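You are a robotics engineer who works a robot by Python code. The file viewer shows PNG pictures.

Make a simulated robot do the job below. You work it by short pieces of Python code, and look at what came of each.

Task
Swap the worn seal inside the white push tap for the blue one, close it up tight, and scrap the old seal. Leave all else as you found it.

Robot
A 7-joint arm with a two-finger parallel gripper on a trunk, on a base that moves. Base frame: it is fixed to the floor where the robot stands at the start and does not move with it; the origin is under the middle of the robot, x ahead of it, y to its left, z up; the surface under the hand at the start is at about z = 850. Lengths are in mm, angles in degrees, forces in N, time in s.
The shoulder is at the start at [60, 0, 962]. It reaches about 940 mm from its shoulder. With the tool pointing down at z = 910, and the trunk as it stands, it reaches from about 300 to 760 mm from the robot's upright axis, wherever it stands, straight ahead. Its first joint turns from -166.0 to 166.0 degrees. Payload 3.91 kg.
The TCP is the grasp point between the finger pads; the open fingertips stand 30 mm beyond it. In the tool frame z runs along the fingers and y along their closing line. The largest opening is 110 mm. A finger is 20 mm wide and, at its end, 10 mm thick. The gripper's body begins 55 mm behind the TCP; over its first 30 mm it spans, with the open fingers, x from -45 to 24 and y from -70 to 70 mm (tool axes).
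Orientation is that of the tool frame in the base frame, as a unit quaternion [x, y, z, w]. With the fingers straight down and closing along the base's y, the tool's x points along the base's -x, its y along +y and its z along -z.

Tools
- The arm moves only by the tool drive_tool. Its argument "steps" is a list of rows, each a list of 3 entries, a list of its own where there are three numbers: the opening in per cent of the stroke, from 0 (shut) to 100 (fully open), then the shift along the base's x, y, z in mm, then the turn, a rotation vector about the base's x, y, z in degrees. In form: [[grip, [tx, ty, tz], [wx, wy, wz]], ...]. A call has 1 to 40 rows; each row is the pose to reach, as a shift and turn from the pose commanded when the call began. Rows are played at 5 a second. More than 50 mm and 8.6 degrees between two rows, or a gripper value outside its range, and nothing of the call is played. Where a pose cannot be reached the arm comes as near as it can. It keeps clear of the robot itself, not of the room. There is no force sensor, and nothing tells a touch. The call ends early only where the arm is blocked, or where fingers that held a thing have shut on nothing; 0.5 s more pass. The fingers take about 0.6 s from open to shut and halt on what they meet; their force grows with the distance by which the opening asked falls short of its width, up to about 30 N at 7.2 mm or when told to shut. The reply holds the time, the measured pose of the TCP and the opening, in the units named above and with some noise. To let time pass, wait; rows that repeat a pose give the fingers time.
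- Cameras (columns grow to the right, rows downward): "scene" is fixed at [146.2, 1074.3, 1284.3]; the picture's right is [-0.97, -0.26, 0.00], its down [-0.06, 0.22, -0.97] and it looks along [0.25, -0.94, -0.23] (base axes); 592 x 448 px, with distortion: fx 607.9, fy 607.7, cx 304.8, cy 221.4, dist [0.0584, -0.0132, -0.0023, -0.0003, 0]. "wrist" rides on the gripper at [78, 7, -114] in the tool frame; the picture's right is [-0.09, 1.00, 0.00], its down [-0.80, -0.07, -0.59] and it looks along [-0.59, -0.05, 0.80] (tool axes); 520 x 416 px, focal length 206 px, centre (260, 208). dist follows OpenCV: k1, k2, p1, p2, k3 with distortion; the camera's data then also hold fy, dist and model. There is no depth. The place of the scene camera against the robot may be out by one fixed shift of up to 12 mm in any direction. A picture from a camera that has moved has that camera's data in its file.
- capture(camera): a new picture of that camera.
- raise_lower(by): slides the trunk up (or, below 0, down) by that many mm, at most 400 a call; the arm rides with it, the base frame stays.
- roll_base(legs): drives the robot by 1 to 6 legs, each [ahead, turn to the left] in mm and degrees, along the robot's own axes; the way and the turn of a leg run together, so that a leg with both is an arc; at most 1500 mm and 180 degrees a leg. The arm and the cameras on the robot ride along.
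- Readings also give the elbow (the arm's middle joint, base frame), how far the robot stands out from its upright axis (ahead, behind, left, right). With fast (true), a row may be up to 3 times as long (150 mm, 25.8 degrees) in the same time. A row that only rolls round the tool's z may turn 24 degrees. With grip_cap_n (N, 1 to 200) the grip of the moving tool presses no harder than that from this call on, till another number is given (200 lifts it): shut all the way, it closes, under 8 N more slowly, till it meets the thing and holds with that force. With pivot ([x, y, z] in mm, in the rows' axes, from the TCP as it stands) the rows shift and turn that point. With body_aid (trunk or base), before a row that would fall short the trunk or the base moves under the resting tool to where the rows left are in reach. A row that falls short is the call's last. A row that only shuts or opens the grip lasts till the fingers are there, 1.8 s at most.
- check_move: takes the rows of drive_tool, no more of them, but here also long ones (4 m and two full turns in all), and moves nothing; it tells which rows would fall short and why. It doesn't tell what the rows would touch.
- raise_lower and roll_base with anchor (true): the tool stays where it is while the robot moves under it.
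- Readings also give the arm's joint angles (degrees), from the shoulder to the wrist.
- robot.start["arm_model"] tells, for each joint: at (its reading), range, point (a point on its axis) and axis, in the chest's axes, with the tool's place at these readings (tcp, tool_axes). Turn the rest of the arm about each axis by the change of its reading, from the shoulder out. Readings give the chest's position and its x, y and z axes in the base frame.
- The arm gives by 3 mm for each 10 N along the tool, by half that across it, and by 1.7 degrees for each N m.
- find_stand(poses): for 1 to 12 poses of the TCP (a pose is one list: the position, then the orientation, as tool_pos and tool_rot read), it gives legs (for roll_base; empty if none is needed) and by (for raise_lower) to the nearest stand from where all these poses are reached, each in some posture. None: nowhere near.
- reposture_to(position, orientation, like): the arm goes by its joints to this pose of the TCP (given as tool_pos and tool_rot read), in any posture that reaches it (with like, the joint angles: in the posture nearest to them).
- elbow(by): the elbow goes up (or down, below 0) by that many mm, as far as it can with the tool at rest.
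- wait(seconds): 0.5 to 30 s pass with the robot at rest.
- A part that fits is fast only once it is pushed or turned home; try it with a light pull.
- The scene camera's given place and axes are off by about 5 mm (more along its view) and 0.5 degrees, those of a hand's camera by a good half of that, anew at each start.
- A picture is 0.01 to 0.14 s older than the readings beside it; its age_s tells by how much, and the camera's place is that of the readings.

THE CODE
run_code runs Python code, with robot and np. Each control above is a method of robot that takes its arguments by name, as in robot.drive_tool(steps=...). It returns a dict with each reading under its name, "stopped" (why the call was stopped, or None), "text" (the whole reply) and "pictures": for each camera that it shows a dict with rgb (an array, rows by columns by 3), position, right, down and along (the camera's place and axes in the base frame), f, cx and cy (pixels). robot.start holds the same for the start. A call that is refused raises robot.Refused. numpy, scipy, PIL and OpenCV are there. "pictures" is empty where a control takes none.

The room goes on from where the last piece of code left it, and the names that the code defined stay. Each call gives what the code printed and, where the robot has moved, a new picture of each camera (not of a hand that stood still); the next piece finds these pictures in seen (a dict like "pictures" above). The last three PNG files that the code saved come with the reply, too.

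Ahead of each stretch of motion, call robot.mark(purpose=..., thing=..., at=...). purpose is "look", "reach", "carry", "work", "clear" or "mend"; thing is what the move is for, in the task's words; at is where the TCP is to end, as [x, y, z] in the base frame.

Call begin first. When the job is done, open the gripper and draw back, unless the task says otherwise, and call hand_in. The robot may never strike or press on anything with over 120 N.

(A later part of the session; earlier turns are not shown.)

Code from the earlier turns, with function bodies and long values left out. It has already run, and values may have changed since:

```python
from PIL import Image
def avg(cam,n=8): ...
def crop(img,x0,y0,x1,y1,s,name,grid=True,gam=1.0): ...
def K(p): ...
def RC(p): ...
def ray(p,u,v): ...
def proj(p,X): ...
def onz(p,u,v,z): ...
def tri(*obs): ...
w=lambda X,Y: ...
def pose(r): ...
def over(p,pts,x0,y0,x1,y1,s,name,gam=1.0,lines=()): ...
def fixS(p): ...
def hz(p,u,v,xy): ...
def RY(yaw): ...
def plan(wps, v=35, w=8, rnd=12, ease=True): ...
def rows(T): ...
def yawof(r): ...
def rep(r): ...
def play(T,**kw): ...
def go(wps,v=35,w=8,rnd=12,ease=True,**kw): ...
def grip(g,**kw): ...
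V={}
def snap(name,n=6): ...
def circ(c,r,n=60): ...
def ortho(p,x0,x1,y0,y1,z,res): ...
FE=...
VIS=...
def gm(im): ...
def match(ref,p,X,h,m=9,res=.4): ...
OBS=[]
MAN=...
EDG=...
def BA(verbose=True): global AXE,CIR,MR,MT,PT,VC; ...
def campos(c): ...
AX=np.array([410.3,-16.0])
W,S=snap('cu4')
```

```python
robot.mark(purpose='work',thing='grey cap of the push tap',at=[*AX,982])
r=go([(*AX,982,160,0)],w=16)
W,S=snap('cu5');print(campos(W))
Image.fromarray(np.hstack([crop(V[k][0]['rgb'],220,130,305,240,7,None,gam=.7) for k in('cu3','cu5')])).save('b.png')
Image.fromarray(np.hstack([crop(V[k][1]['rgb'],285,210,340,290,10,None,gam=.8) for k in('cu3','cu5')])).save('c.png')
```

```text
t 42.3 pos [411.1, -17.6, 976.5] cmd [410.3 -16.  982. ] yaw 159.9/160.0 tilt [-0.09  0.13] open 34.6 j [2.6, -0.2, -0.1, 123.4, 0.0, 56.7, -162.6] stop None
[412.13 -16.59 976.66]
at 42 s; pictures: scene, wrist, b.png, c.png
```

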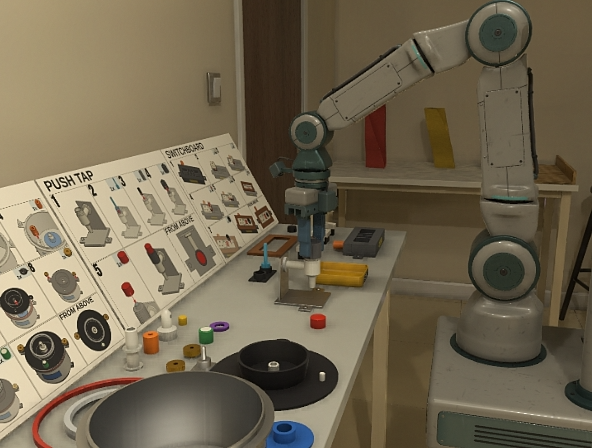

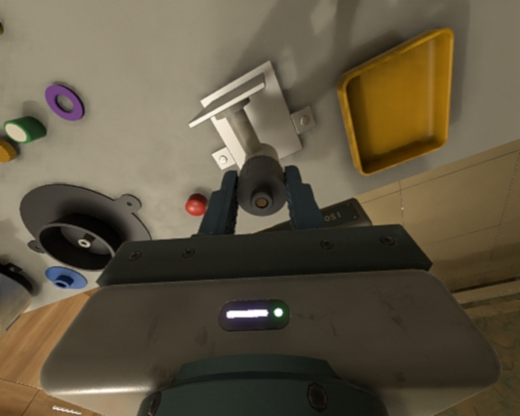

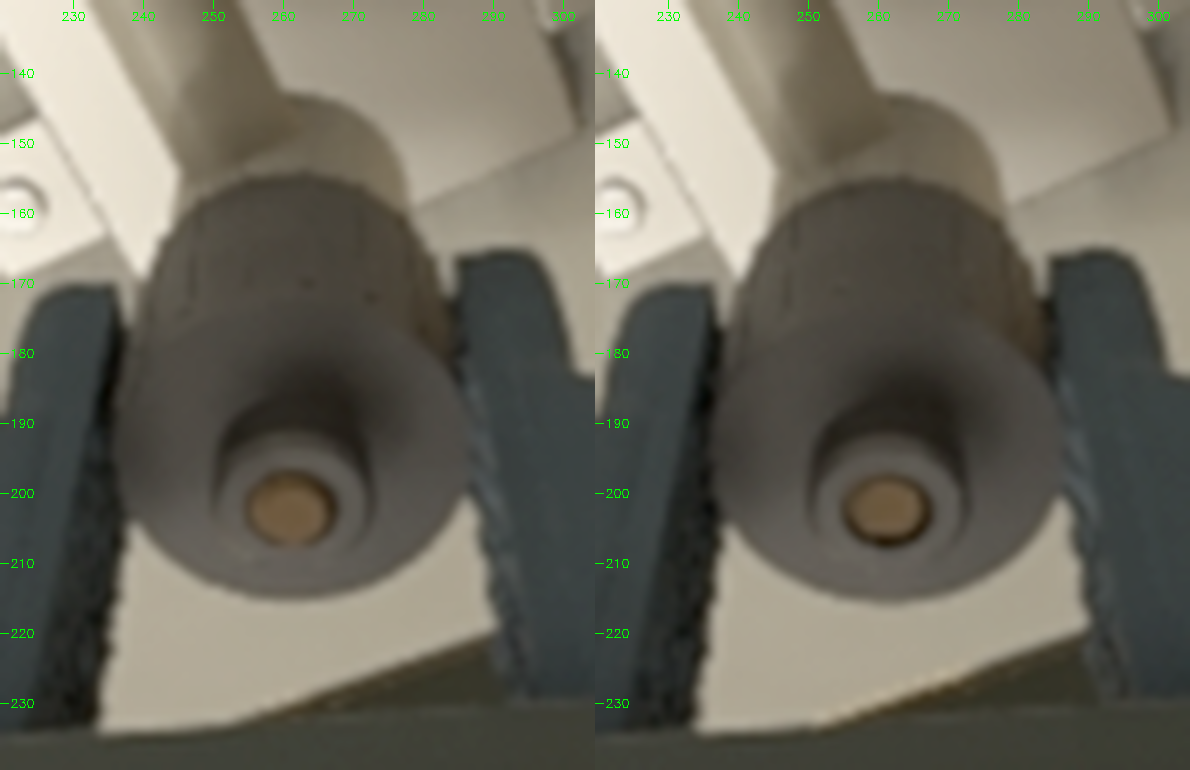

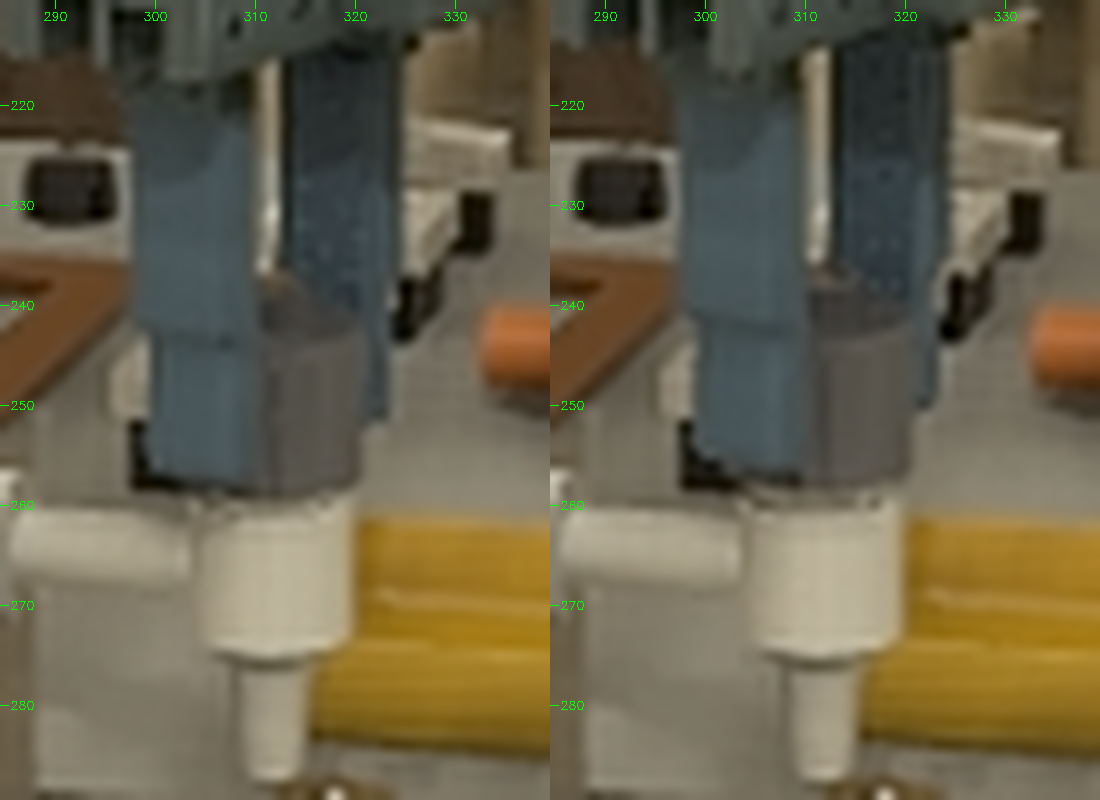

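```python
robot.mark(purpose='work',thing='grey cap of the push tap',at=[*AX,976.3])
play([[*AX,976.3,160,0],[*AX,976.3,160,48]])
go([(*AX,976.3,-160,48)],w=23)
grip(0)
W,S=snap('cg4');print(campos(W))
robot.mark(purpose='work',thing='grey cap of the push tap',at=[*AX,982])
r=go([(*AX,982,0,0)],w=16)
W,S=snap('cu6');print(campos(W))
Image.fromarray(np.hstack([crop(V[k][0]['rgb'],220,130,305,240,7,None,gam=.7) for k in('cg4','cu6')])).save('b.png')
Image.fromarray(np.hstack([crop(V[k][1]['rgb'],285,210,340,290,10,None,gam=.8) for k in('cu4','cu6')])).save('c.png')
```

```text
t 43.2 pos [410.9, -17.8, 976.7] cmd [410.3 -16.  976.3] yaw 159.9/160.0 tilt [-0.09  0.13] open 47.6 j [2.6, -0.2, -0.1, 123.4, 0.0, 56.6, -162.6] stop None
t 46.9 pos [410.5, -15.0, 976.8] cmd [410.3 -16.  976.3] yaw -160.0/-160.0 tilt [ 0.15 -0.21] open 47.6 j [2.7, 0.0, 0.0, 123.2, 0.2, 57.0, 157.2] stop None
t 47.4 pos [410.6, -15.0, 976.7] cmd [410.3 -16.  976.3] yaw -160.0/-160.0 tilt [ 0.15 -0.21] open 34.9 j [2.7, 0.0, 0.0, 123.2, 0.2, 57.0, 157.2] stop None
[411.35 -16.92 976.01]
t 50.2 pos [410.5, -16.6, 982.9] cmd [410.3 -16.  982. ] yaw -0.1/0.0 tilt [ 0. -0.] open 34.9 j [2.1, -0.6, -0.6, 122.7, 0.1, 57.8, -2.7] stop None
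[410.61 -16.15 983.01]
at 50 s; pictures: scene, wrist, b.png, c.png
```

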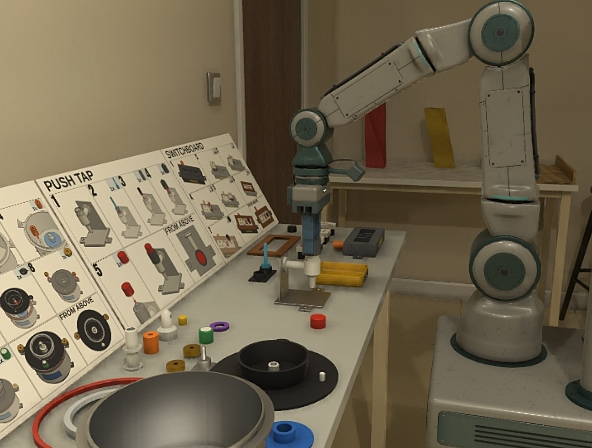

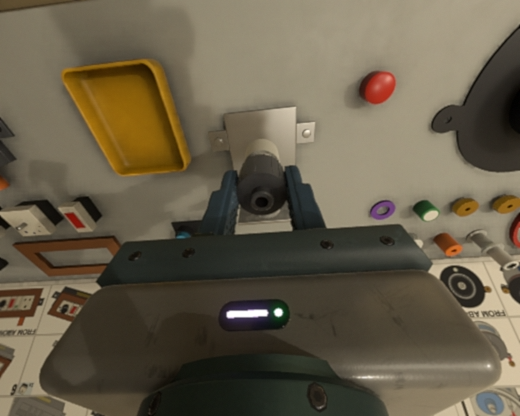

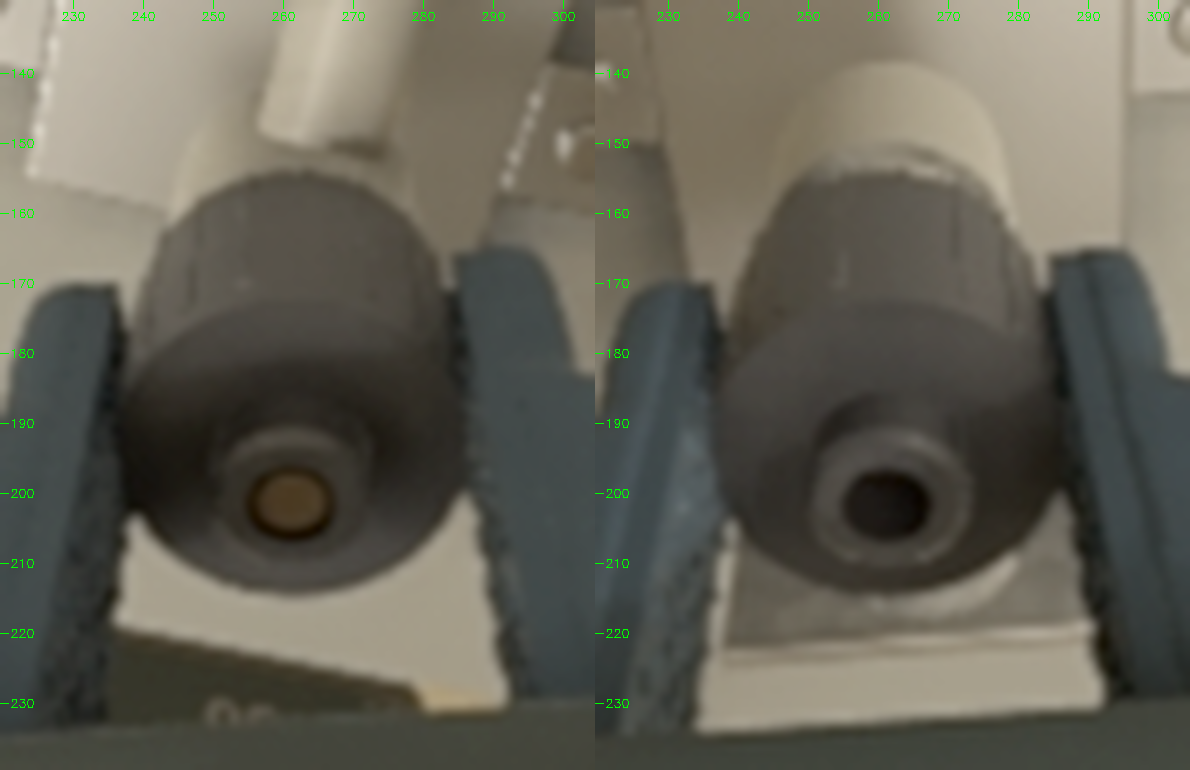

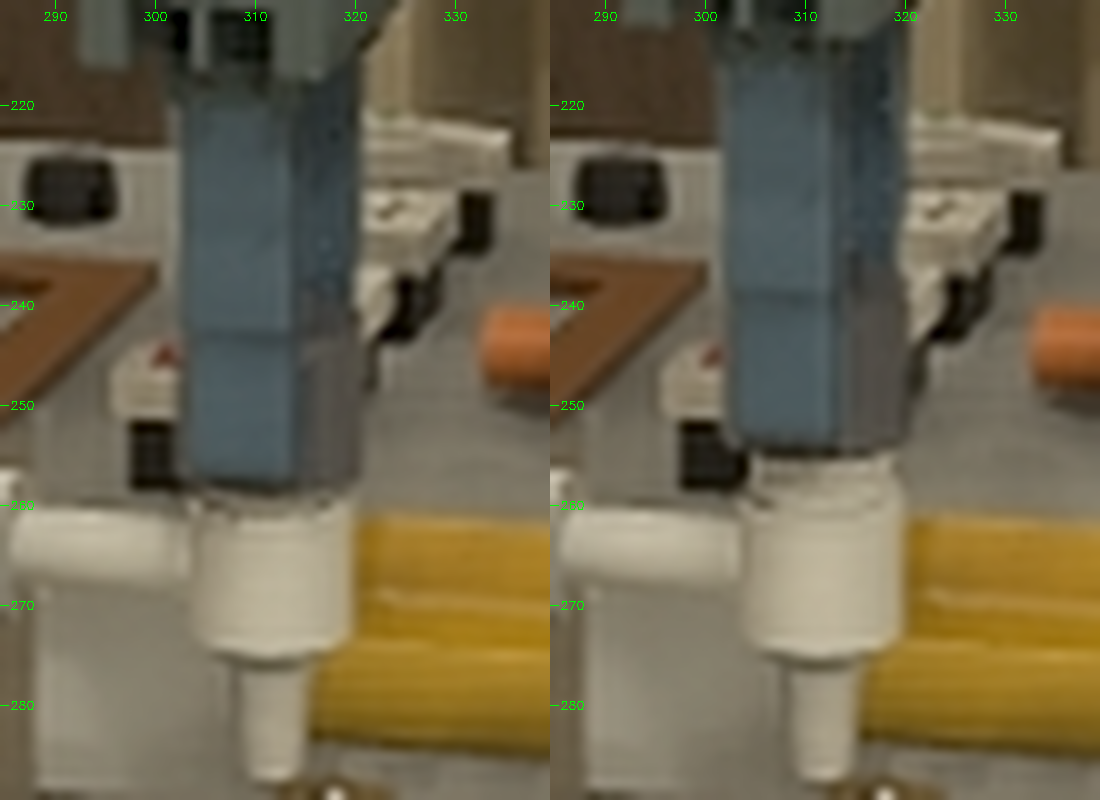

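```python
robot.mark(purpose='carry',thing='grey cap of the push tap',at=[*AX,1035])
r=go([(410,-16,1035,0,0)],v=12)
W,S=snap('cup');print(campos(W))
crop(W['rgb'],220,110,305,220,8,'b.png',gam=.7)
crop(S['rgb'],285,205,340,290,12,'c.png',gam=.8)
```

```text
t 51.9 pos [409.7, -16.7, 1033.9] cmd [ 410.  -16. 1035.] yaw -0.2/0.0 tilt [-0.11 -0.11] open 34.9 j [2.1, -3.7, -0.6, 116.8, 0.0, 66.7, -2.6] stop None
[ 409.64  -17.67 1035.23]
at 52 s; pictures: scene, wrist, b.png, c.png
```

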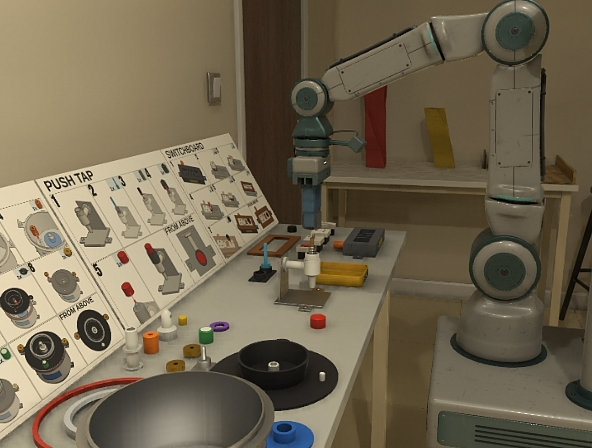

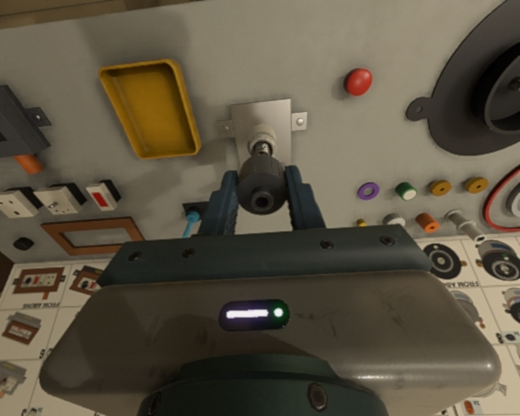

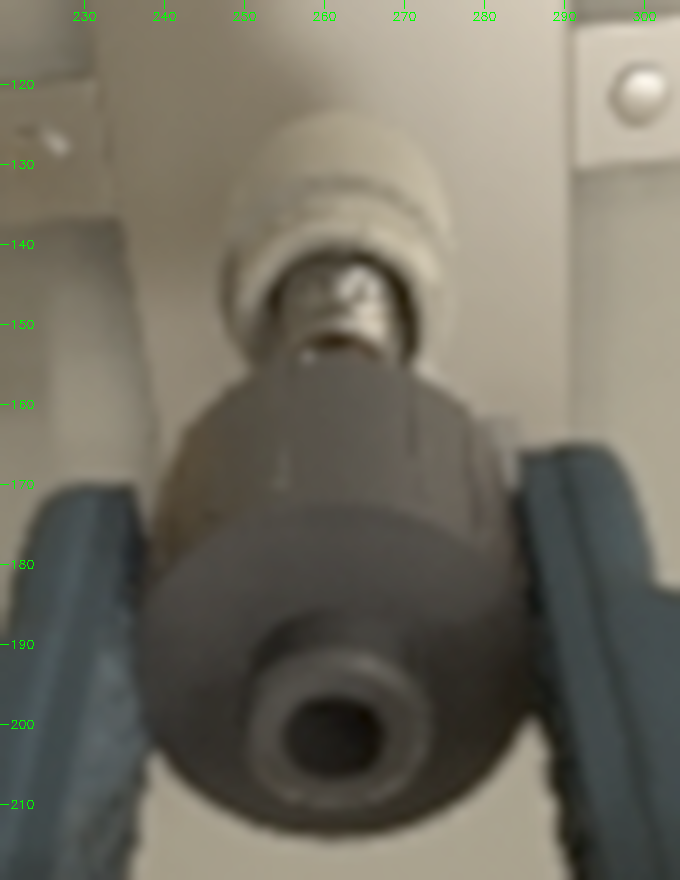

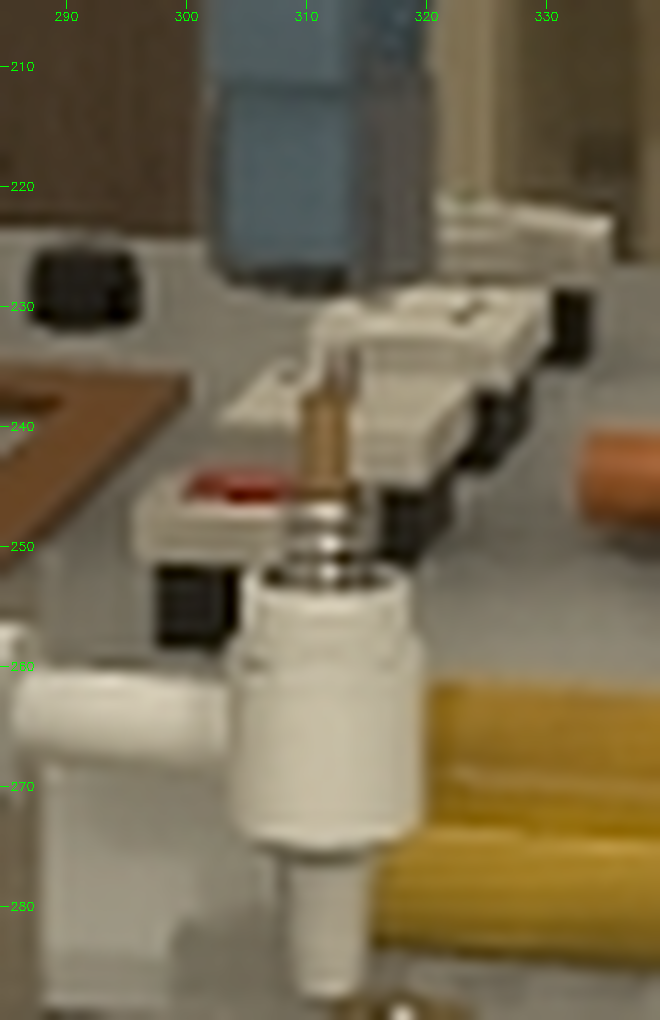

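```python
CP=np.array([440,112.])
robot.mark(purpose='carry',thing='grey cap of the push tap',at=[*CP,886.5])
T=plan([(437,102,1030,0,0),(*CP,965,0,0),(*CP,894,0,0)],v=35,rnd=20)
T=np.vstack([T,[[*CP,889.5,0,0],[*CP,886.5,0,0]]])
r=play(T)
W,S=snap('cdown');print(campos(W))
crop(S['rgb'],250,280,330,340,10,'a.png',gam=.8)
robot.mark(purpose='clear',thing='grey cap of the push tap',at=[*CP,930])
grip(50)
snap('crel',3)
robot.mark(purpose='reach',thing='spring of the push tap',at=[*AX,1012])
r=go([(*CP,950,0,50),(436,98,1025,0,42),(*AX,1030,0,32),(*AX,1012,0,30)],v=35,rnd=16)
W,S=snap('sh');print(campos(W))
crop(W['rgb'],225,115,300,200,12,'b.png',gam=.7)
crop(S['rgb'],285,205,340,290,12,'c.png',gam=.8)
```

```text
t 54.7 pos [440.6, 112.9, 886.7] cmd [440.  112.  886.5] yaw -0.2/0.0 tilt [-0.11  0.  ] open 34.9 j [-8.5, 14.1, 9.0, 122.8, -3.2, 43.1, 19.7] stop None
[440.57 111.91 886.42]
t 55.3 pos [440.7, 113.0, 886.5] cmd [440.  112.  886.5] yaw -0.2/0.0 tilt [-0.11  0.  ] open 50.1 j [-8.5, 14.2, 9.0, 122.8, -3.2, 43.2, 19.8] stop None
t 57.7 pos [409.9, -16.6, 1011.7] cmd [ 410.3  -16.  1012. ] yaw -0.1/0.0 tilt [ 0.11 -0.11] open 31.0 j [2.2, -2.5, -0.6, 119.4, 0.1, 63.2, -2.7] stop None
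[ 409.87  -17.7  1011.92]
at 58 s; pictures: scene, wrist, a.png, b.png, c.png
```

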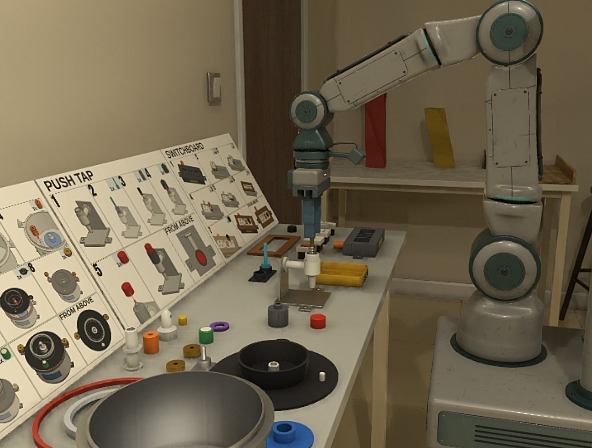

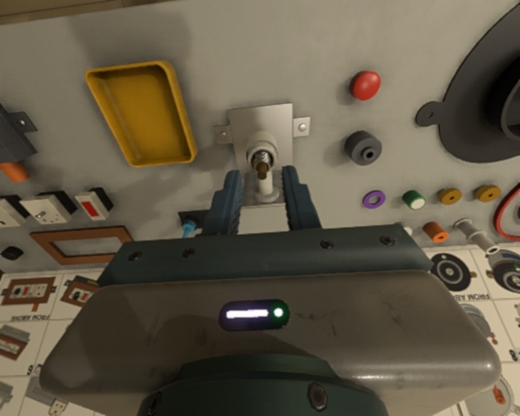

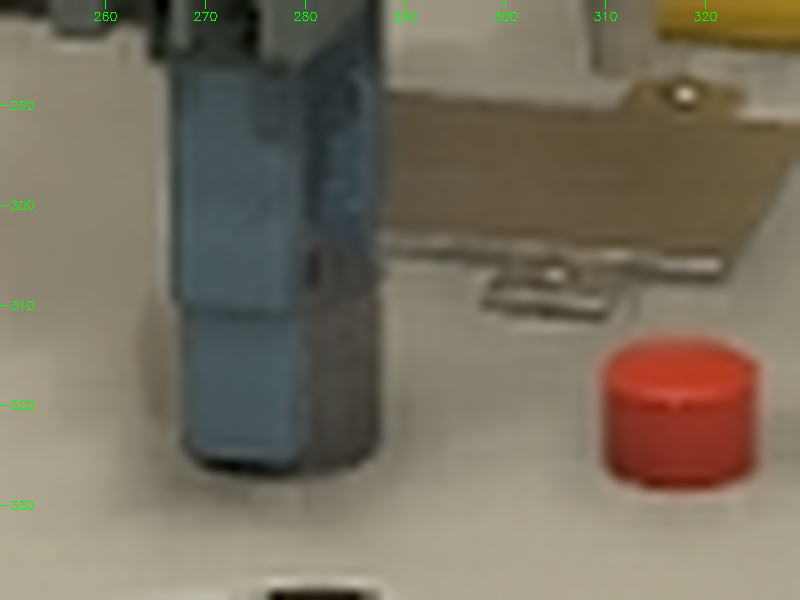

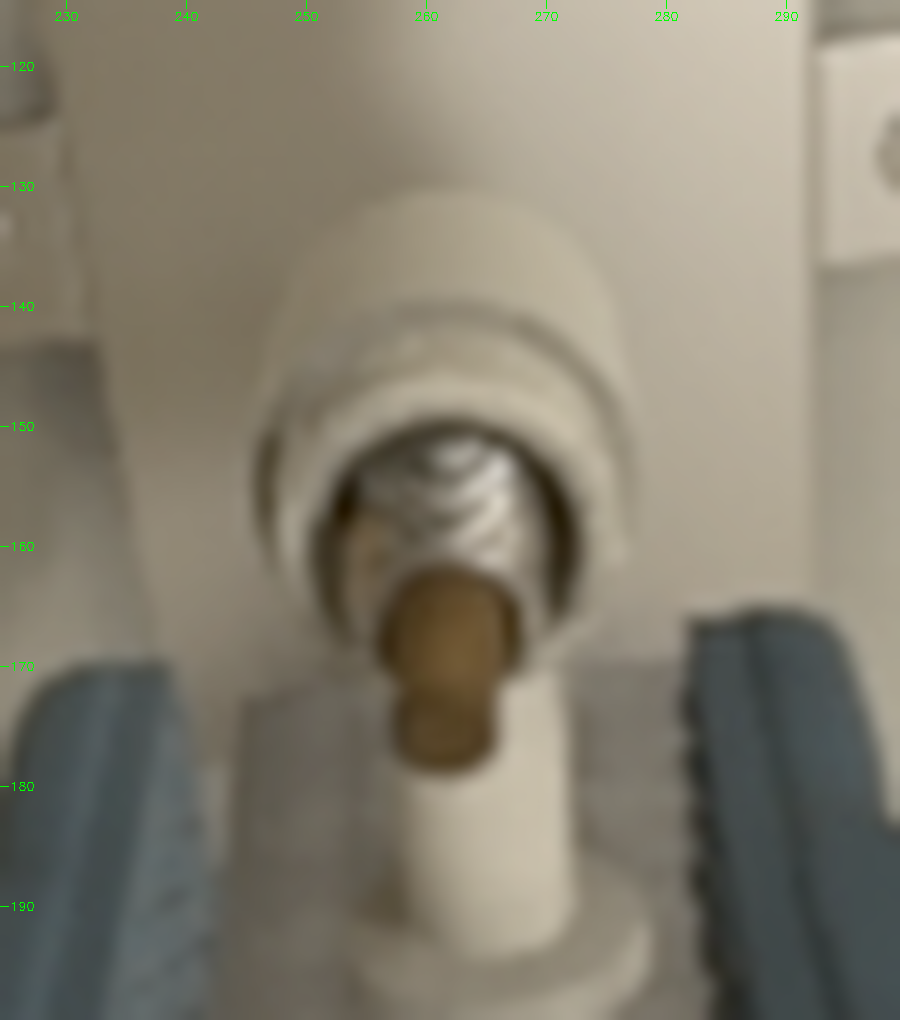

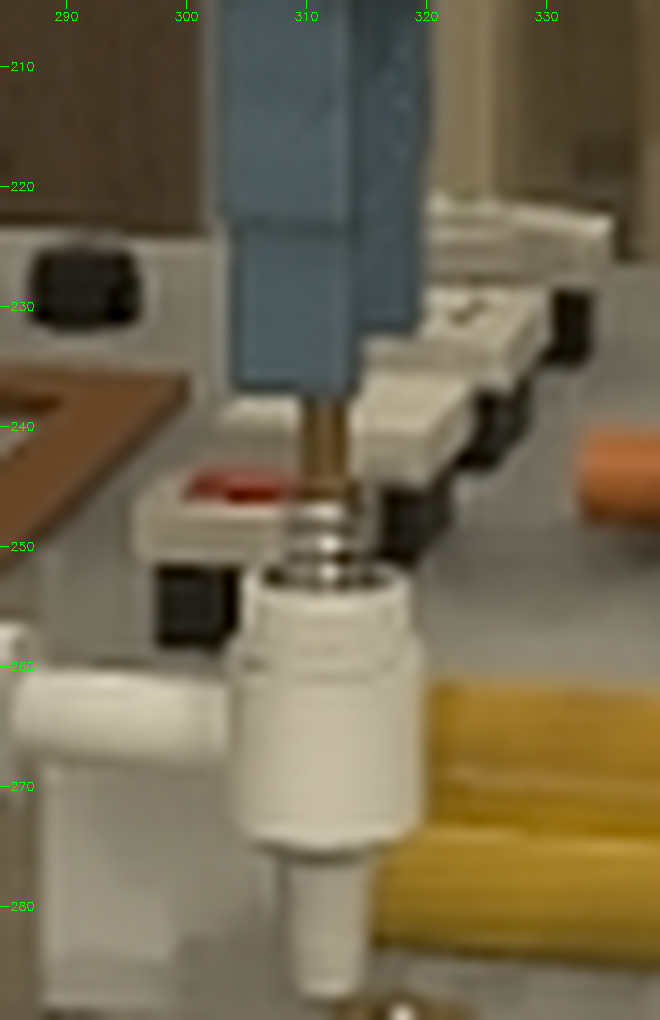

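```python
def addview(k,fs=None,thr=.66):
    c=V[k][0]; out=[]
    # corrected camera from the readings
    Rt=c['tR']; pt=(c['tp']+campos(c))/2; M=(Rt*MR).as_matrix()
    cc=dict(c,position=pt+Rt.apply(MT),right=M[:,0],down=M[:,1],along=M[:,2],f=FF,cx=259.5,cy=207.5)
    for f in (fs.split() if fs else FE):
        X=PT[f].copy();h=FE[f][1]; u,v=proj(cc,X)[0]
        if not(8<u<512 and 8<v<408) or (RC(cc)@(X-cc['position']))[2]<0: continue
        if v>228 and 85<u<440 or v>280: continue
        ref=VC['bup' if f in VIS['bup'] else 'start']
        uv0=[o[2:] for o in OBS if o[0]==('bup' if f in VIS['bup'] else 'start') and o[1]==f][0]; X=onz(ref,*uv0,X[2])
        d,s,A,B=match(ref,cc,X,h,m=4,res=.3); out.append((f,d[:2].round(1).tolist(),round(float(s),2)))
        if s>thr and np.abs(d).max()<3.7: OBS.append((k,f,*proj(cc,X+d)[0]))
    print(k,out)
for k in ['cg','cu','cu2','cu6','cup','sh','cdown']: addview(k)
MAN+=[('sh','stem',261.5,175.2),('cg','stem',260.8,204.7),('cu','stem',260.6,203.4),('cu2','stem',260.7,203.3)]
EDG=[e for e in EDG if e[1]!='cb']+[('cg','ct',261.5,214.7),('cg','ct',262,171.8)]
BA()
L=[circ([*AXE,975],3.5),circ([*AXE,959],7),circ([*AXE,945],10),circ([*AXE,945],13.2),circ([*AXE,933],15.3)]
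over(VC['sh'],[],225,115,300,200,12,'a.png',.7,L)
SB=np.array([550.4,-151.3]);SE=np.array([550.4,-110.3])
L=[circ([*SB,917],3.5),circ([*SB,873],9),circ([*SB,864],12.8),circ([*SE,864],12.8),circ([*SE,864],9.8)]
over(VC['h2'],[],350,0,510,70,7,'b.png',.6,L);over(VC['start'],[],235,160,295,210,16,'c.png',.6,L)
```

```text
cg [('tab', [0.3, -0.3], 0.76), ('dtab', [0.3, -1.8], 0.73), ('stab', [-0.3, -1.2], 0.66), ('hc1', [-0.3, -1.5], 0.81), ('hc2', [-1.5, 0.0], 0.75), ('pc', [0.0, -0.3], 0.86)]
cu [('tab', [-0.9, 0.3], 0.79), ('dtab', [-0.9, -2.1], 0.74), ('purple', [-1.5, -1.5], 0.77), ('pc', [1.5, -3.9], -0.01)]
cu2 [('tab', [0.3, 1.2], 0.93), ('dtab', [-0.3, 0.6], 0.94), ('hc1', [0.6, 1.2], 0.97), ('hc2', [3.9, -3.3], 0.02), ('purple', [-0.3, 1.5], 0.68), ('sw', [2.1, 0.9], 0.88), ('pc', [0.6, 0.9], 0.96)]
cu6 [('tab', [0.3, 0.6], 0.93), ('dtab', [0.3, 0.3], 0.96), ('hc1', [-0.6, 0.0], 0.97), ('hc2', [-3.9, -0.9], 0.1), ('purple', [0.0, 0.0], 0.97), ('sw', [0.0, 0.0], 0.92), ('pc', [0.3, 0.3], 0.96)]
cup [('tab', [0.0, 0.3], 0.94), ('dtab', [0.3, 0.0], 0.96), ('stab', [-0.3, 1.2], 0.92), ('hc1', [-0.6, 0.9], 0.98), ('hc2', [3.9, 4.2], 0.13), ('purple', [0.0, 0.0], 0.96), ('sw', [-0.6, 1.5], 0.97), ('fr', [-0.9, 1.5], 0.98), ('pc', [0.3, 0.3], 0.96)]
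sh [('tab', [0.6, -0.3], 0.95), ('dtab', [0.6, -0.6], 0.96), ('stab', [0.9, 0.6], 0.91), ('hc1', [0.0, 0.6], 0.97), ('hc2', [3.9, 1.5], 0.15), ('purple', [0.3, -0.6], 0.97), ('sw', [0.6, 0.6], 0.96), ('fr', [0.3, 0.9], 0.98), ('pc', [0.9, -0.3], 0.96)]
cdown [('tab', [0.9, 0.0], 0.51), ('dtab', [0.9, 0.0], 0.86), ('hc1', [-0.6, 0.9], 0.88), ('pc', [0.3, 0.3], 0.67)]
rms 0.4494831490882192 mount [ 0.74  0.34  0.11 -0.29 -0.56  0.14 -0.34] axis [410.35 -16.33] sd [0.47 0.35 2.5  0.08 0.11 0.14 0.41 0.25 0.25]
start [ 394.11 -121.91 1156.16] read [ 393.2 -121.6 1156.5] cam [ 394.34 -122.14 1155.76]
h1 [ 408.19  -15.03 1029.33] read [ 407.8  -14.7 1029.7] cam [ 408.67  -15.72 1029.2 ]
bg [408.34 -16.25 998.08] read [407.8 -16.1 999.3] cam [408.56 -16.19 998.21]
bup [ 408.56  -15.96 1029.71] read [ 407.6  -16.  1029.4] cam [ 408.93  -16.8  1029.81]
bdown [368.26 103.08 883.35] read [367.9 103.1 882.7] cam [368.53 103.44 883.77]
h2 [ 408.31  -16.34 1015.7 ] read [ 407.8  -16.2 1015.2] cam [ 409.55  -15.88 1015.95]
cg [410.5  -16.38 970.63] read [409.5 -16.3 971.3] cam [411.74 -17.02 969.54]
cu [410.24 -16.28 972.1 ] read [408.8 -15.5 972.1] cam [410.67 -16.76 972.06]
cu2 [409.99 -16.02 973.15] read [409.7 -15.4 974.1] cam [410.81 -15.55 972.63]
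cu6 [410.8  -16.47 982.74] read [410.5 -16.6 982.9] cam [411.03 -16.29 983.06]
cup [ 409.87  -17.13 1034.94] read [ 409.7  -16.7 1033.9] cam [ 410.14  -17.71 1035.35]
cdown [440.71 112.29 886.46] read [440.6 112.9 886.7] cam [441.16 111.76 886.6 ]
sh [ 409.84  -16.77 1012.34] read [ 409.9  -16.6 1011.7] cam [ 410.44  -17.8  1012.09]
{'blue': array([ 550.17, -152.14,  916.94]), 'bp1': array([469.58, -46.4 , 936.17]), 'bp2': array([469.41,  13.39, 936.42]), 'btn': array([410.26, -16.28, 979.62]), 'dtab': array([412.43, 189.82, 851.03]), 'fr': array([ 553.8 , -277.97,  850.75]), 'hc1': array([ 531.86, -169.74,  851.18]), 'hc2': array([532.36, -91.67, 849.13]), 'pc': array([382.29,  24.73, 852.18]), 'pc0': array([380.9 ,  23.61, 852.51]), 'pc1': array([381.03, -55.5 , 852.47]), 'purple': array([536.11, 155.11, 852.05]), 'scr': array([410.1 ,  35.69, 853.09]), 'seal': array([ 550.02, -151.52,  873.18]), 'stab': array([ 372.17, -319.62,  849.48]), 'stem': array([410.51, -16.18, 974.84]), 'sw': array([ 492.94, -279.31,  881.32]), 'tab': array([411.56,  37.74, 851.39])}
{'ct': array([962.88,  17.61])}
at 58 s; pictures: a.png, b.png, c.png
```

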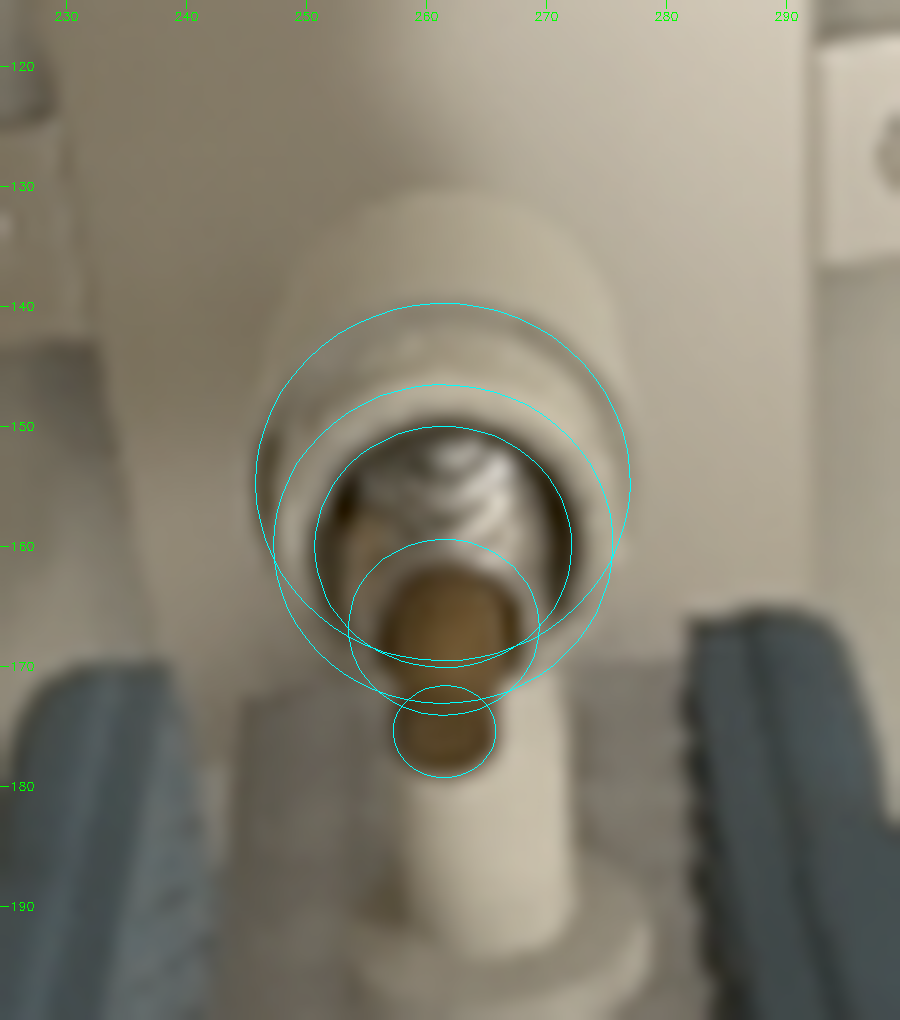

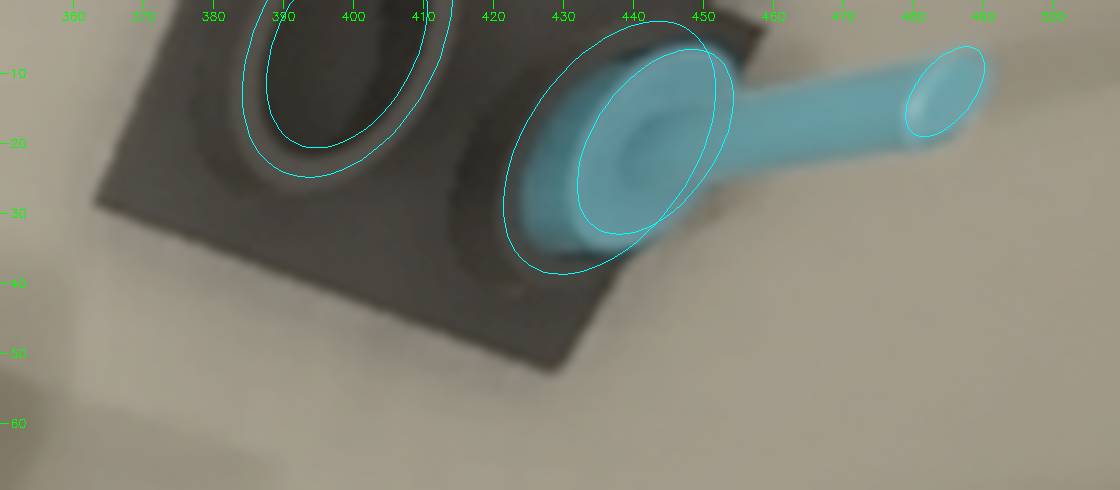

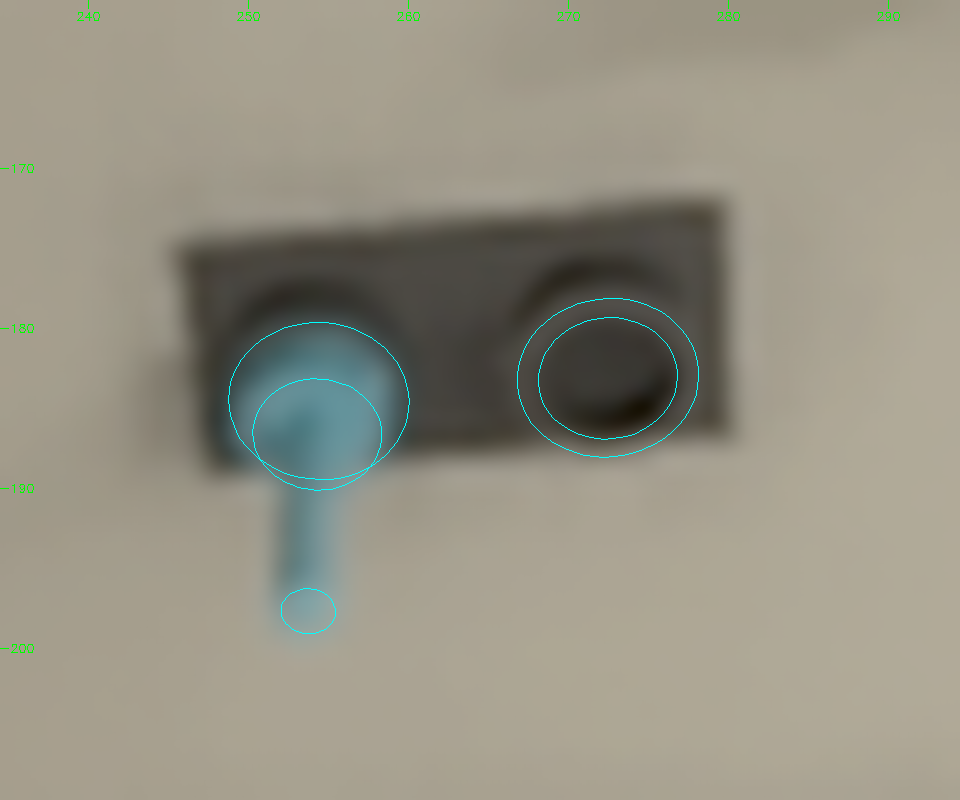

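```python
AX=np.array([410.4,-16.0])
robot.mark(purpose='reach',thing='worn seal',at=[*AX,991.5])
go([(*AX,991.5,0,20)],v=15)
grip(0,grip_cap_n=20)
W,S=snap('og');print(campos(W))
robot.mark(purpose='work',thing='worn seal',at=[*AX,998])
go([(*AX,998,0,0)],v=5)
W,S=snap('op');print(campos(W))
Image.fromarray(np.hstack([crop(V[k][0]['rgb'],230,130,295,220,9,None,gam=.7) for k in('og','op')])).save('b.png')
Image.fromarray(np.hstack([crop(V[k][1]['rgb'],290,215,335,280,13,None,gam=.8) for k in('og','op')])).save('c.png')
```

```text
t 59.0 pos [410.4, -18.1, 991.5] cmd [410.4 -16.  991.5] yaw -0.1/0.0 tilt [-0.46 -0.23] open 18.6 j [2.2, -1.4, -0.6, 121.9, 0.3, 59.2, -2.8] stop None
t 60.0 pos [410.4, -18.0, 991.6] cmd [410.4 -16.  991.5] yaw -0.1/0.0 tilt [-0.46 -0.23] open 6.7 j [2.2, -1.4, -0.5, 121.9, 0.2, 59.2, -2.7] stop None
[410.18 -16.73 991.87]
t 60.9 pos [409.2, -16.4, 999.6] cmd [410.4 -16.  998. ] yaw -0.1/0.0 tilt [-0.46 -0.23] open 6.7 j [2.2, -1.8, -0.5, 121.2, 0.3, 60.4, -2.7] stop None
[410.22 -16.08 998.51]
at 61 s; pictures: scene, wrist, b.png, c.png
```

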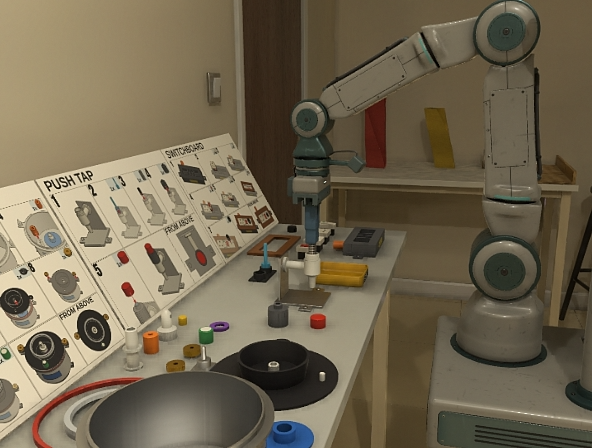

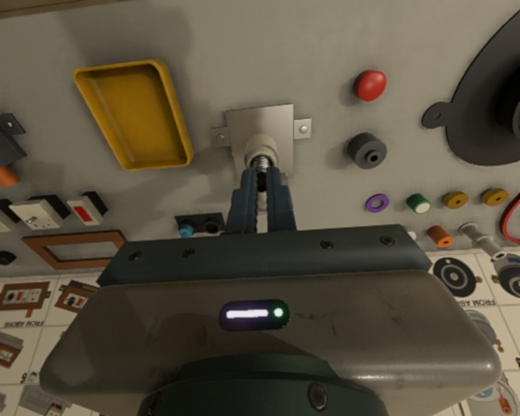

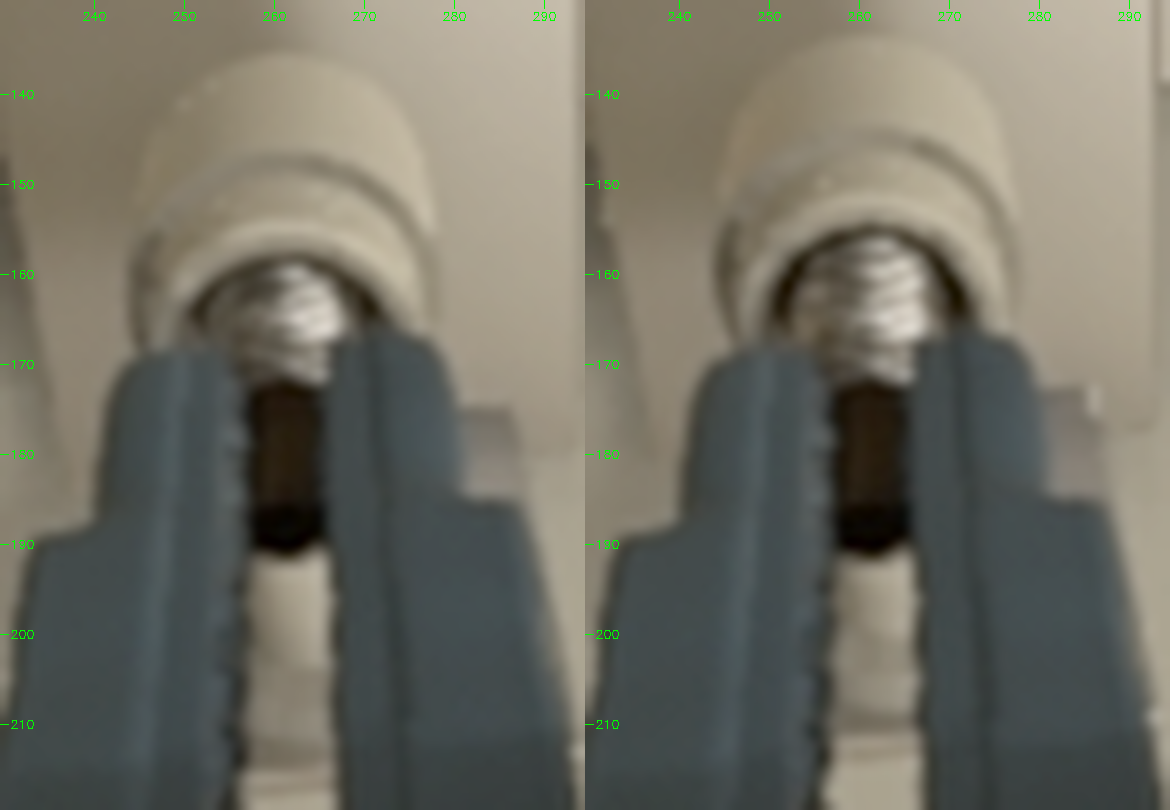

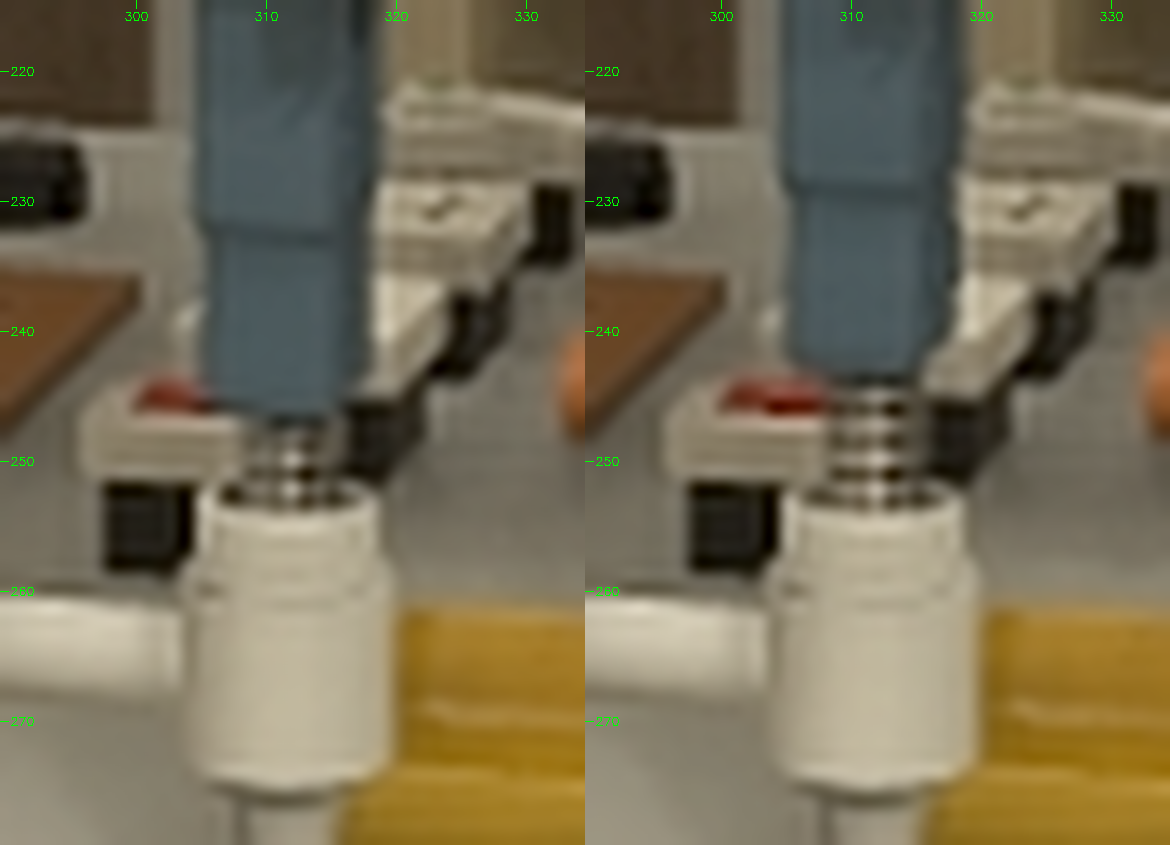

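```python
SE=np.array([549.6,-110.6]);SB=np.array([549.9,-151.6])
robot.mark(purpose='carry',thing='worn seal with the spring',at=[*SE,955])
go([(*AX,1040,0,0)],v=14)
W,S=snap('oup')
crop(S['rgb'],290,195,335,270,13,'a.png',gam=.8)
go([(500,-78,1036,0,0),(*SE,1000,0,0),(*SE,955,0,0)],v=30,rnd=18)
W,S=snap('oh');print(campos(W))
crop(W['rgb'],195,105,300,200,10,'b.png',gam=.6)
crop(S['rgb'],235,220,290,290,14,'c.png',gam=.7)
```

```text
t 62.3 pos [409.6, -16.5, 1040.9] cmd [ 410.4  -16.  1040. ] yaw -0.1/0.0 tilt [-0.46 -0.23] open 6.7 j [2.3, -4.0, -0.6, 116.2, 0.2, 67.5, -2.8] stop None
t 64.7 pos [549.4, -110.0, 955.3] cmd [ 549.6 -110.6  955. ] yaw -0.2/0.0 tilt [-0.46 -0.23] open 6.7 j [9.1, 22.1, -4.9, 97.4, 2.5, 60.4, -14.7] stop None
[ 549.64 -110.99  954.53]
at 65 s; pictures: scene, wrist, a.png, b.png, c.png
```

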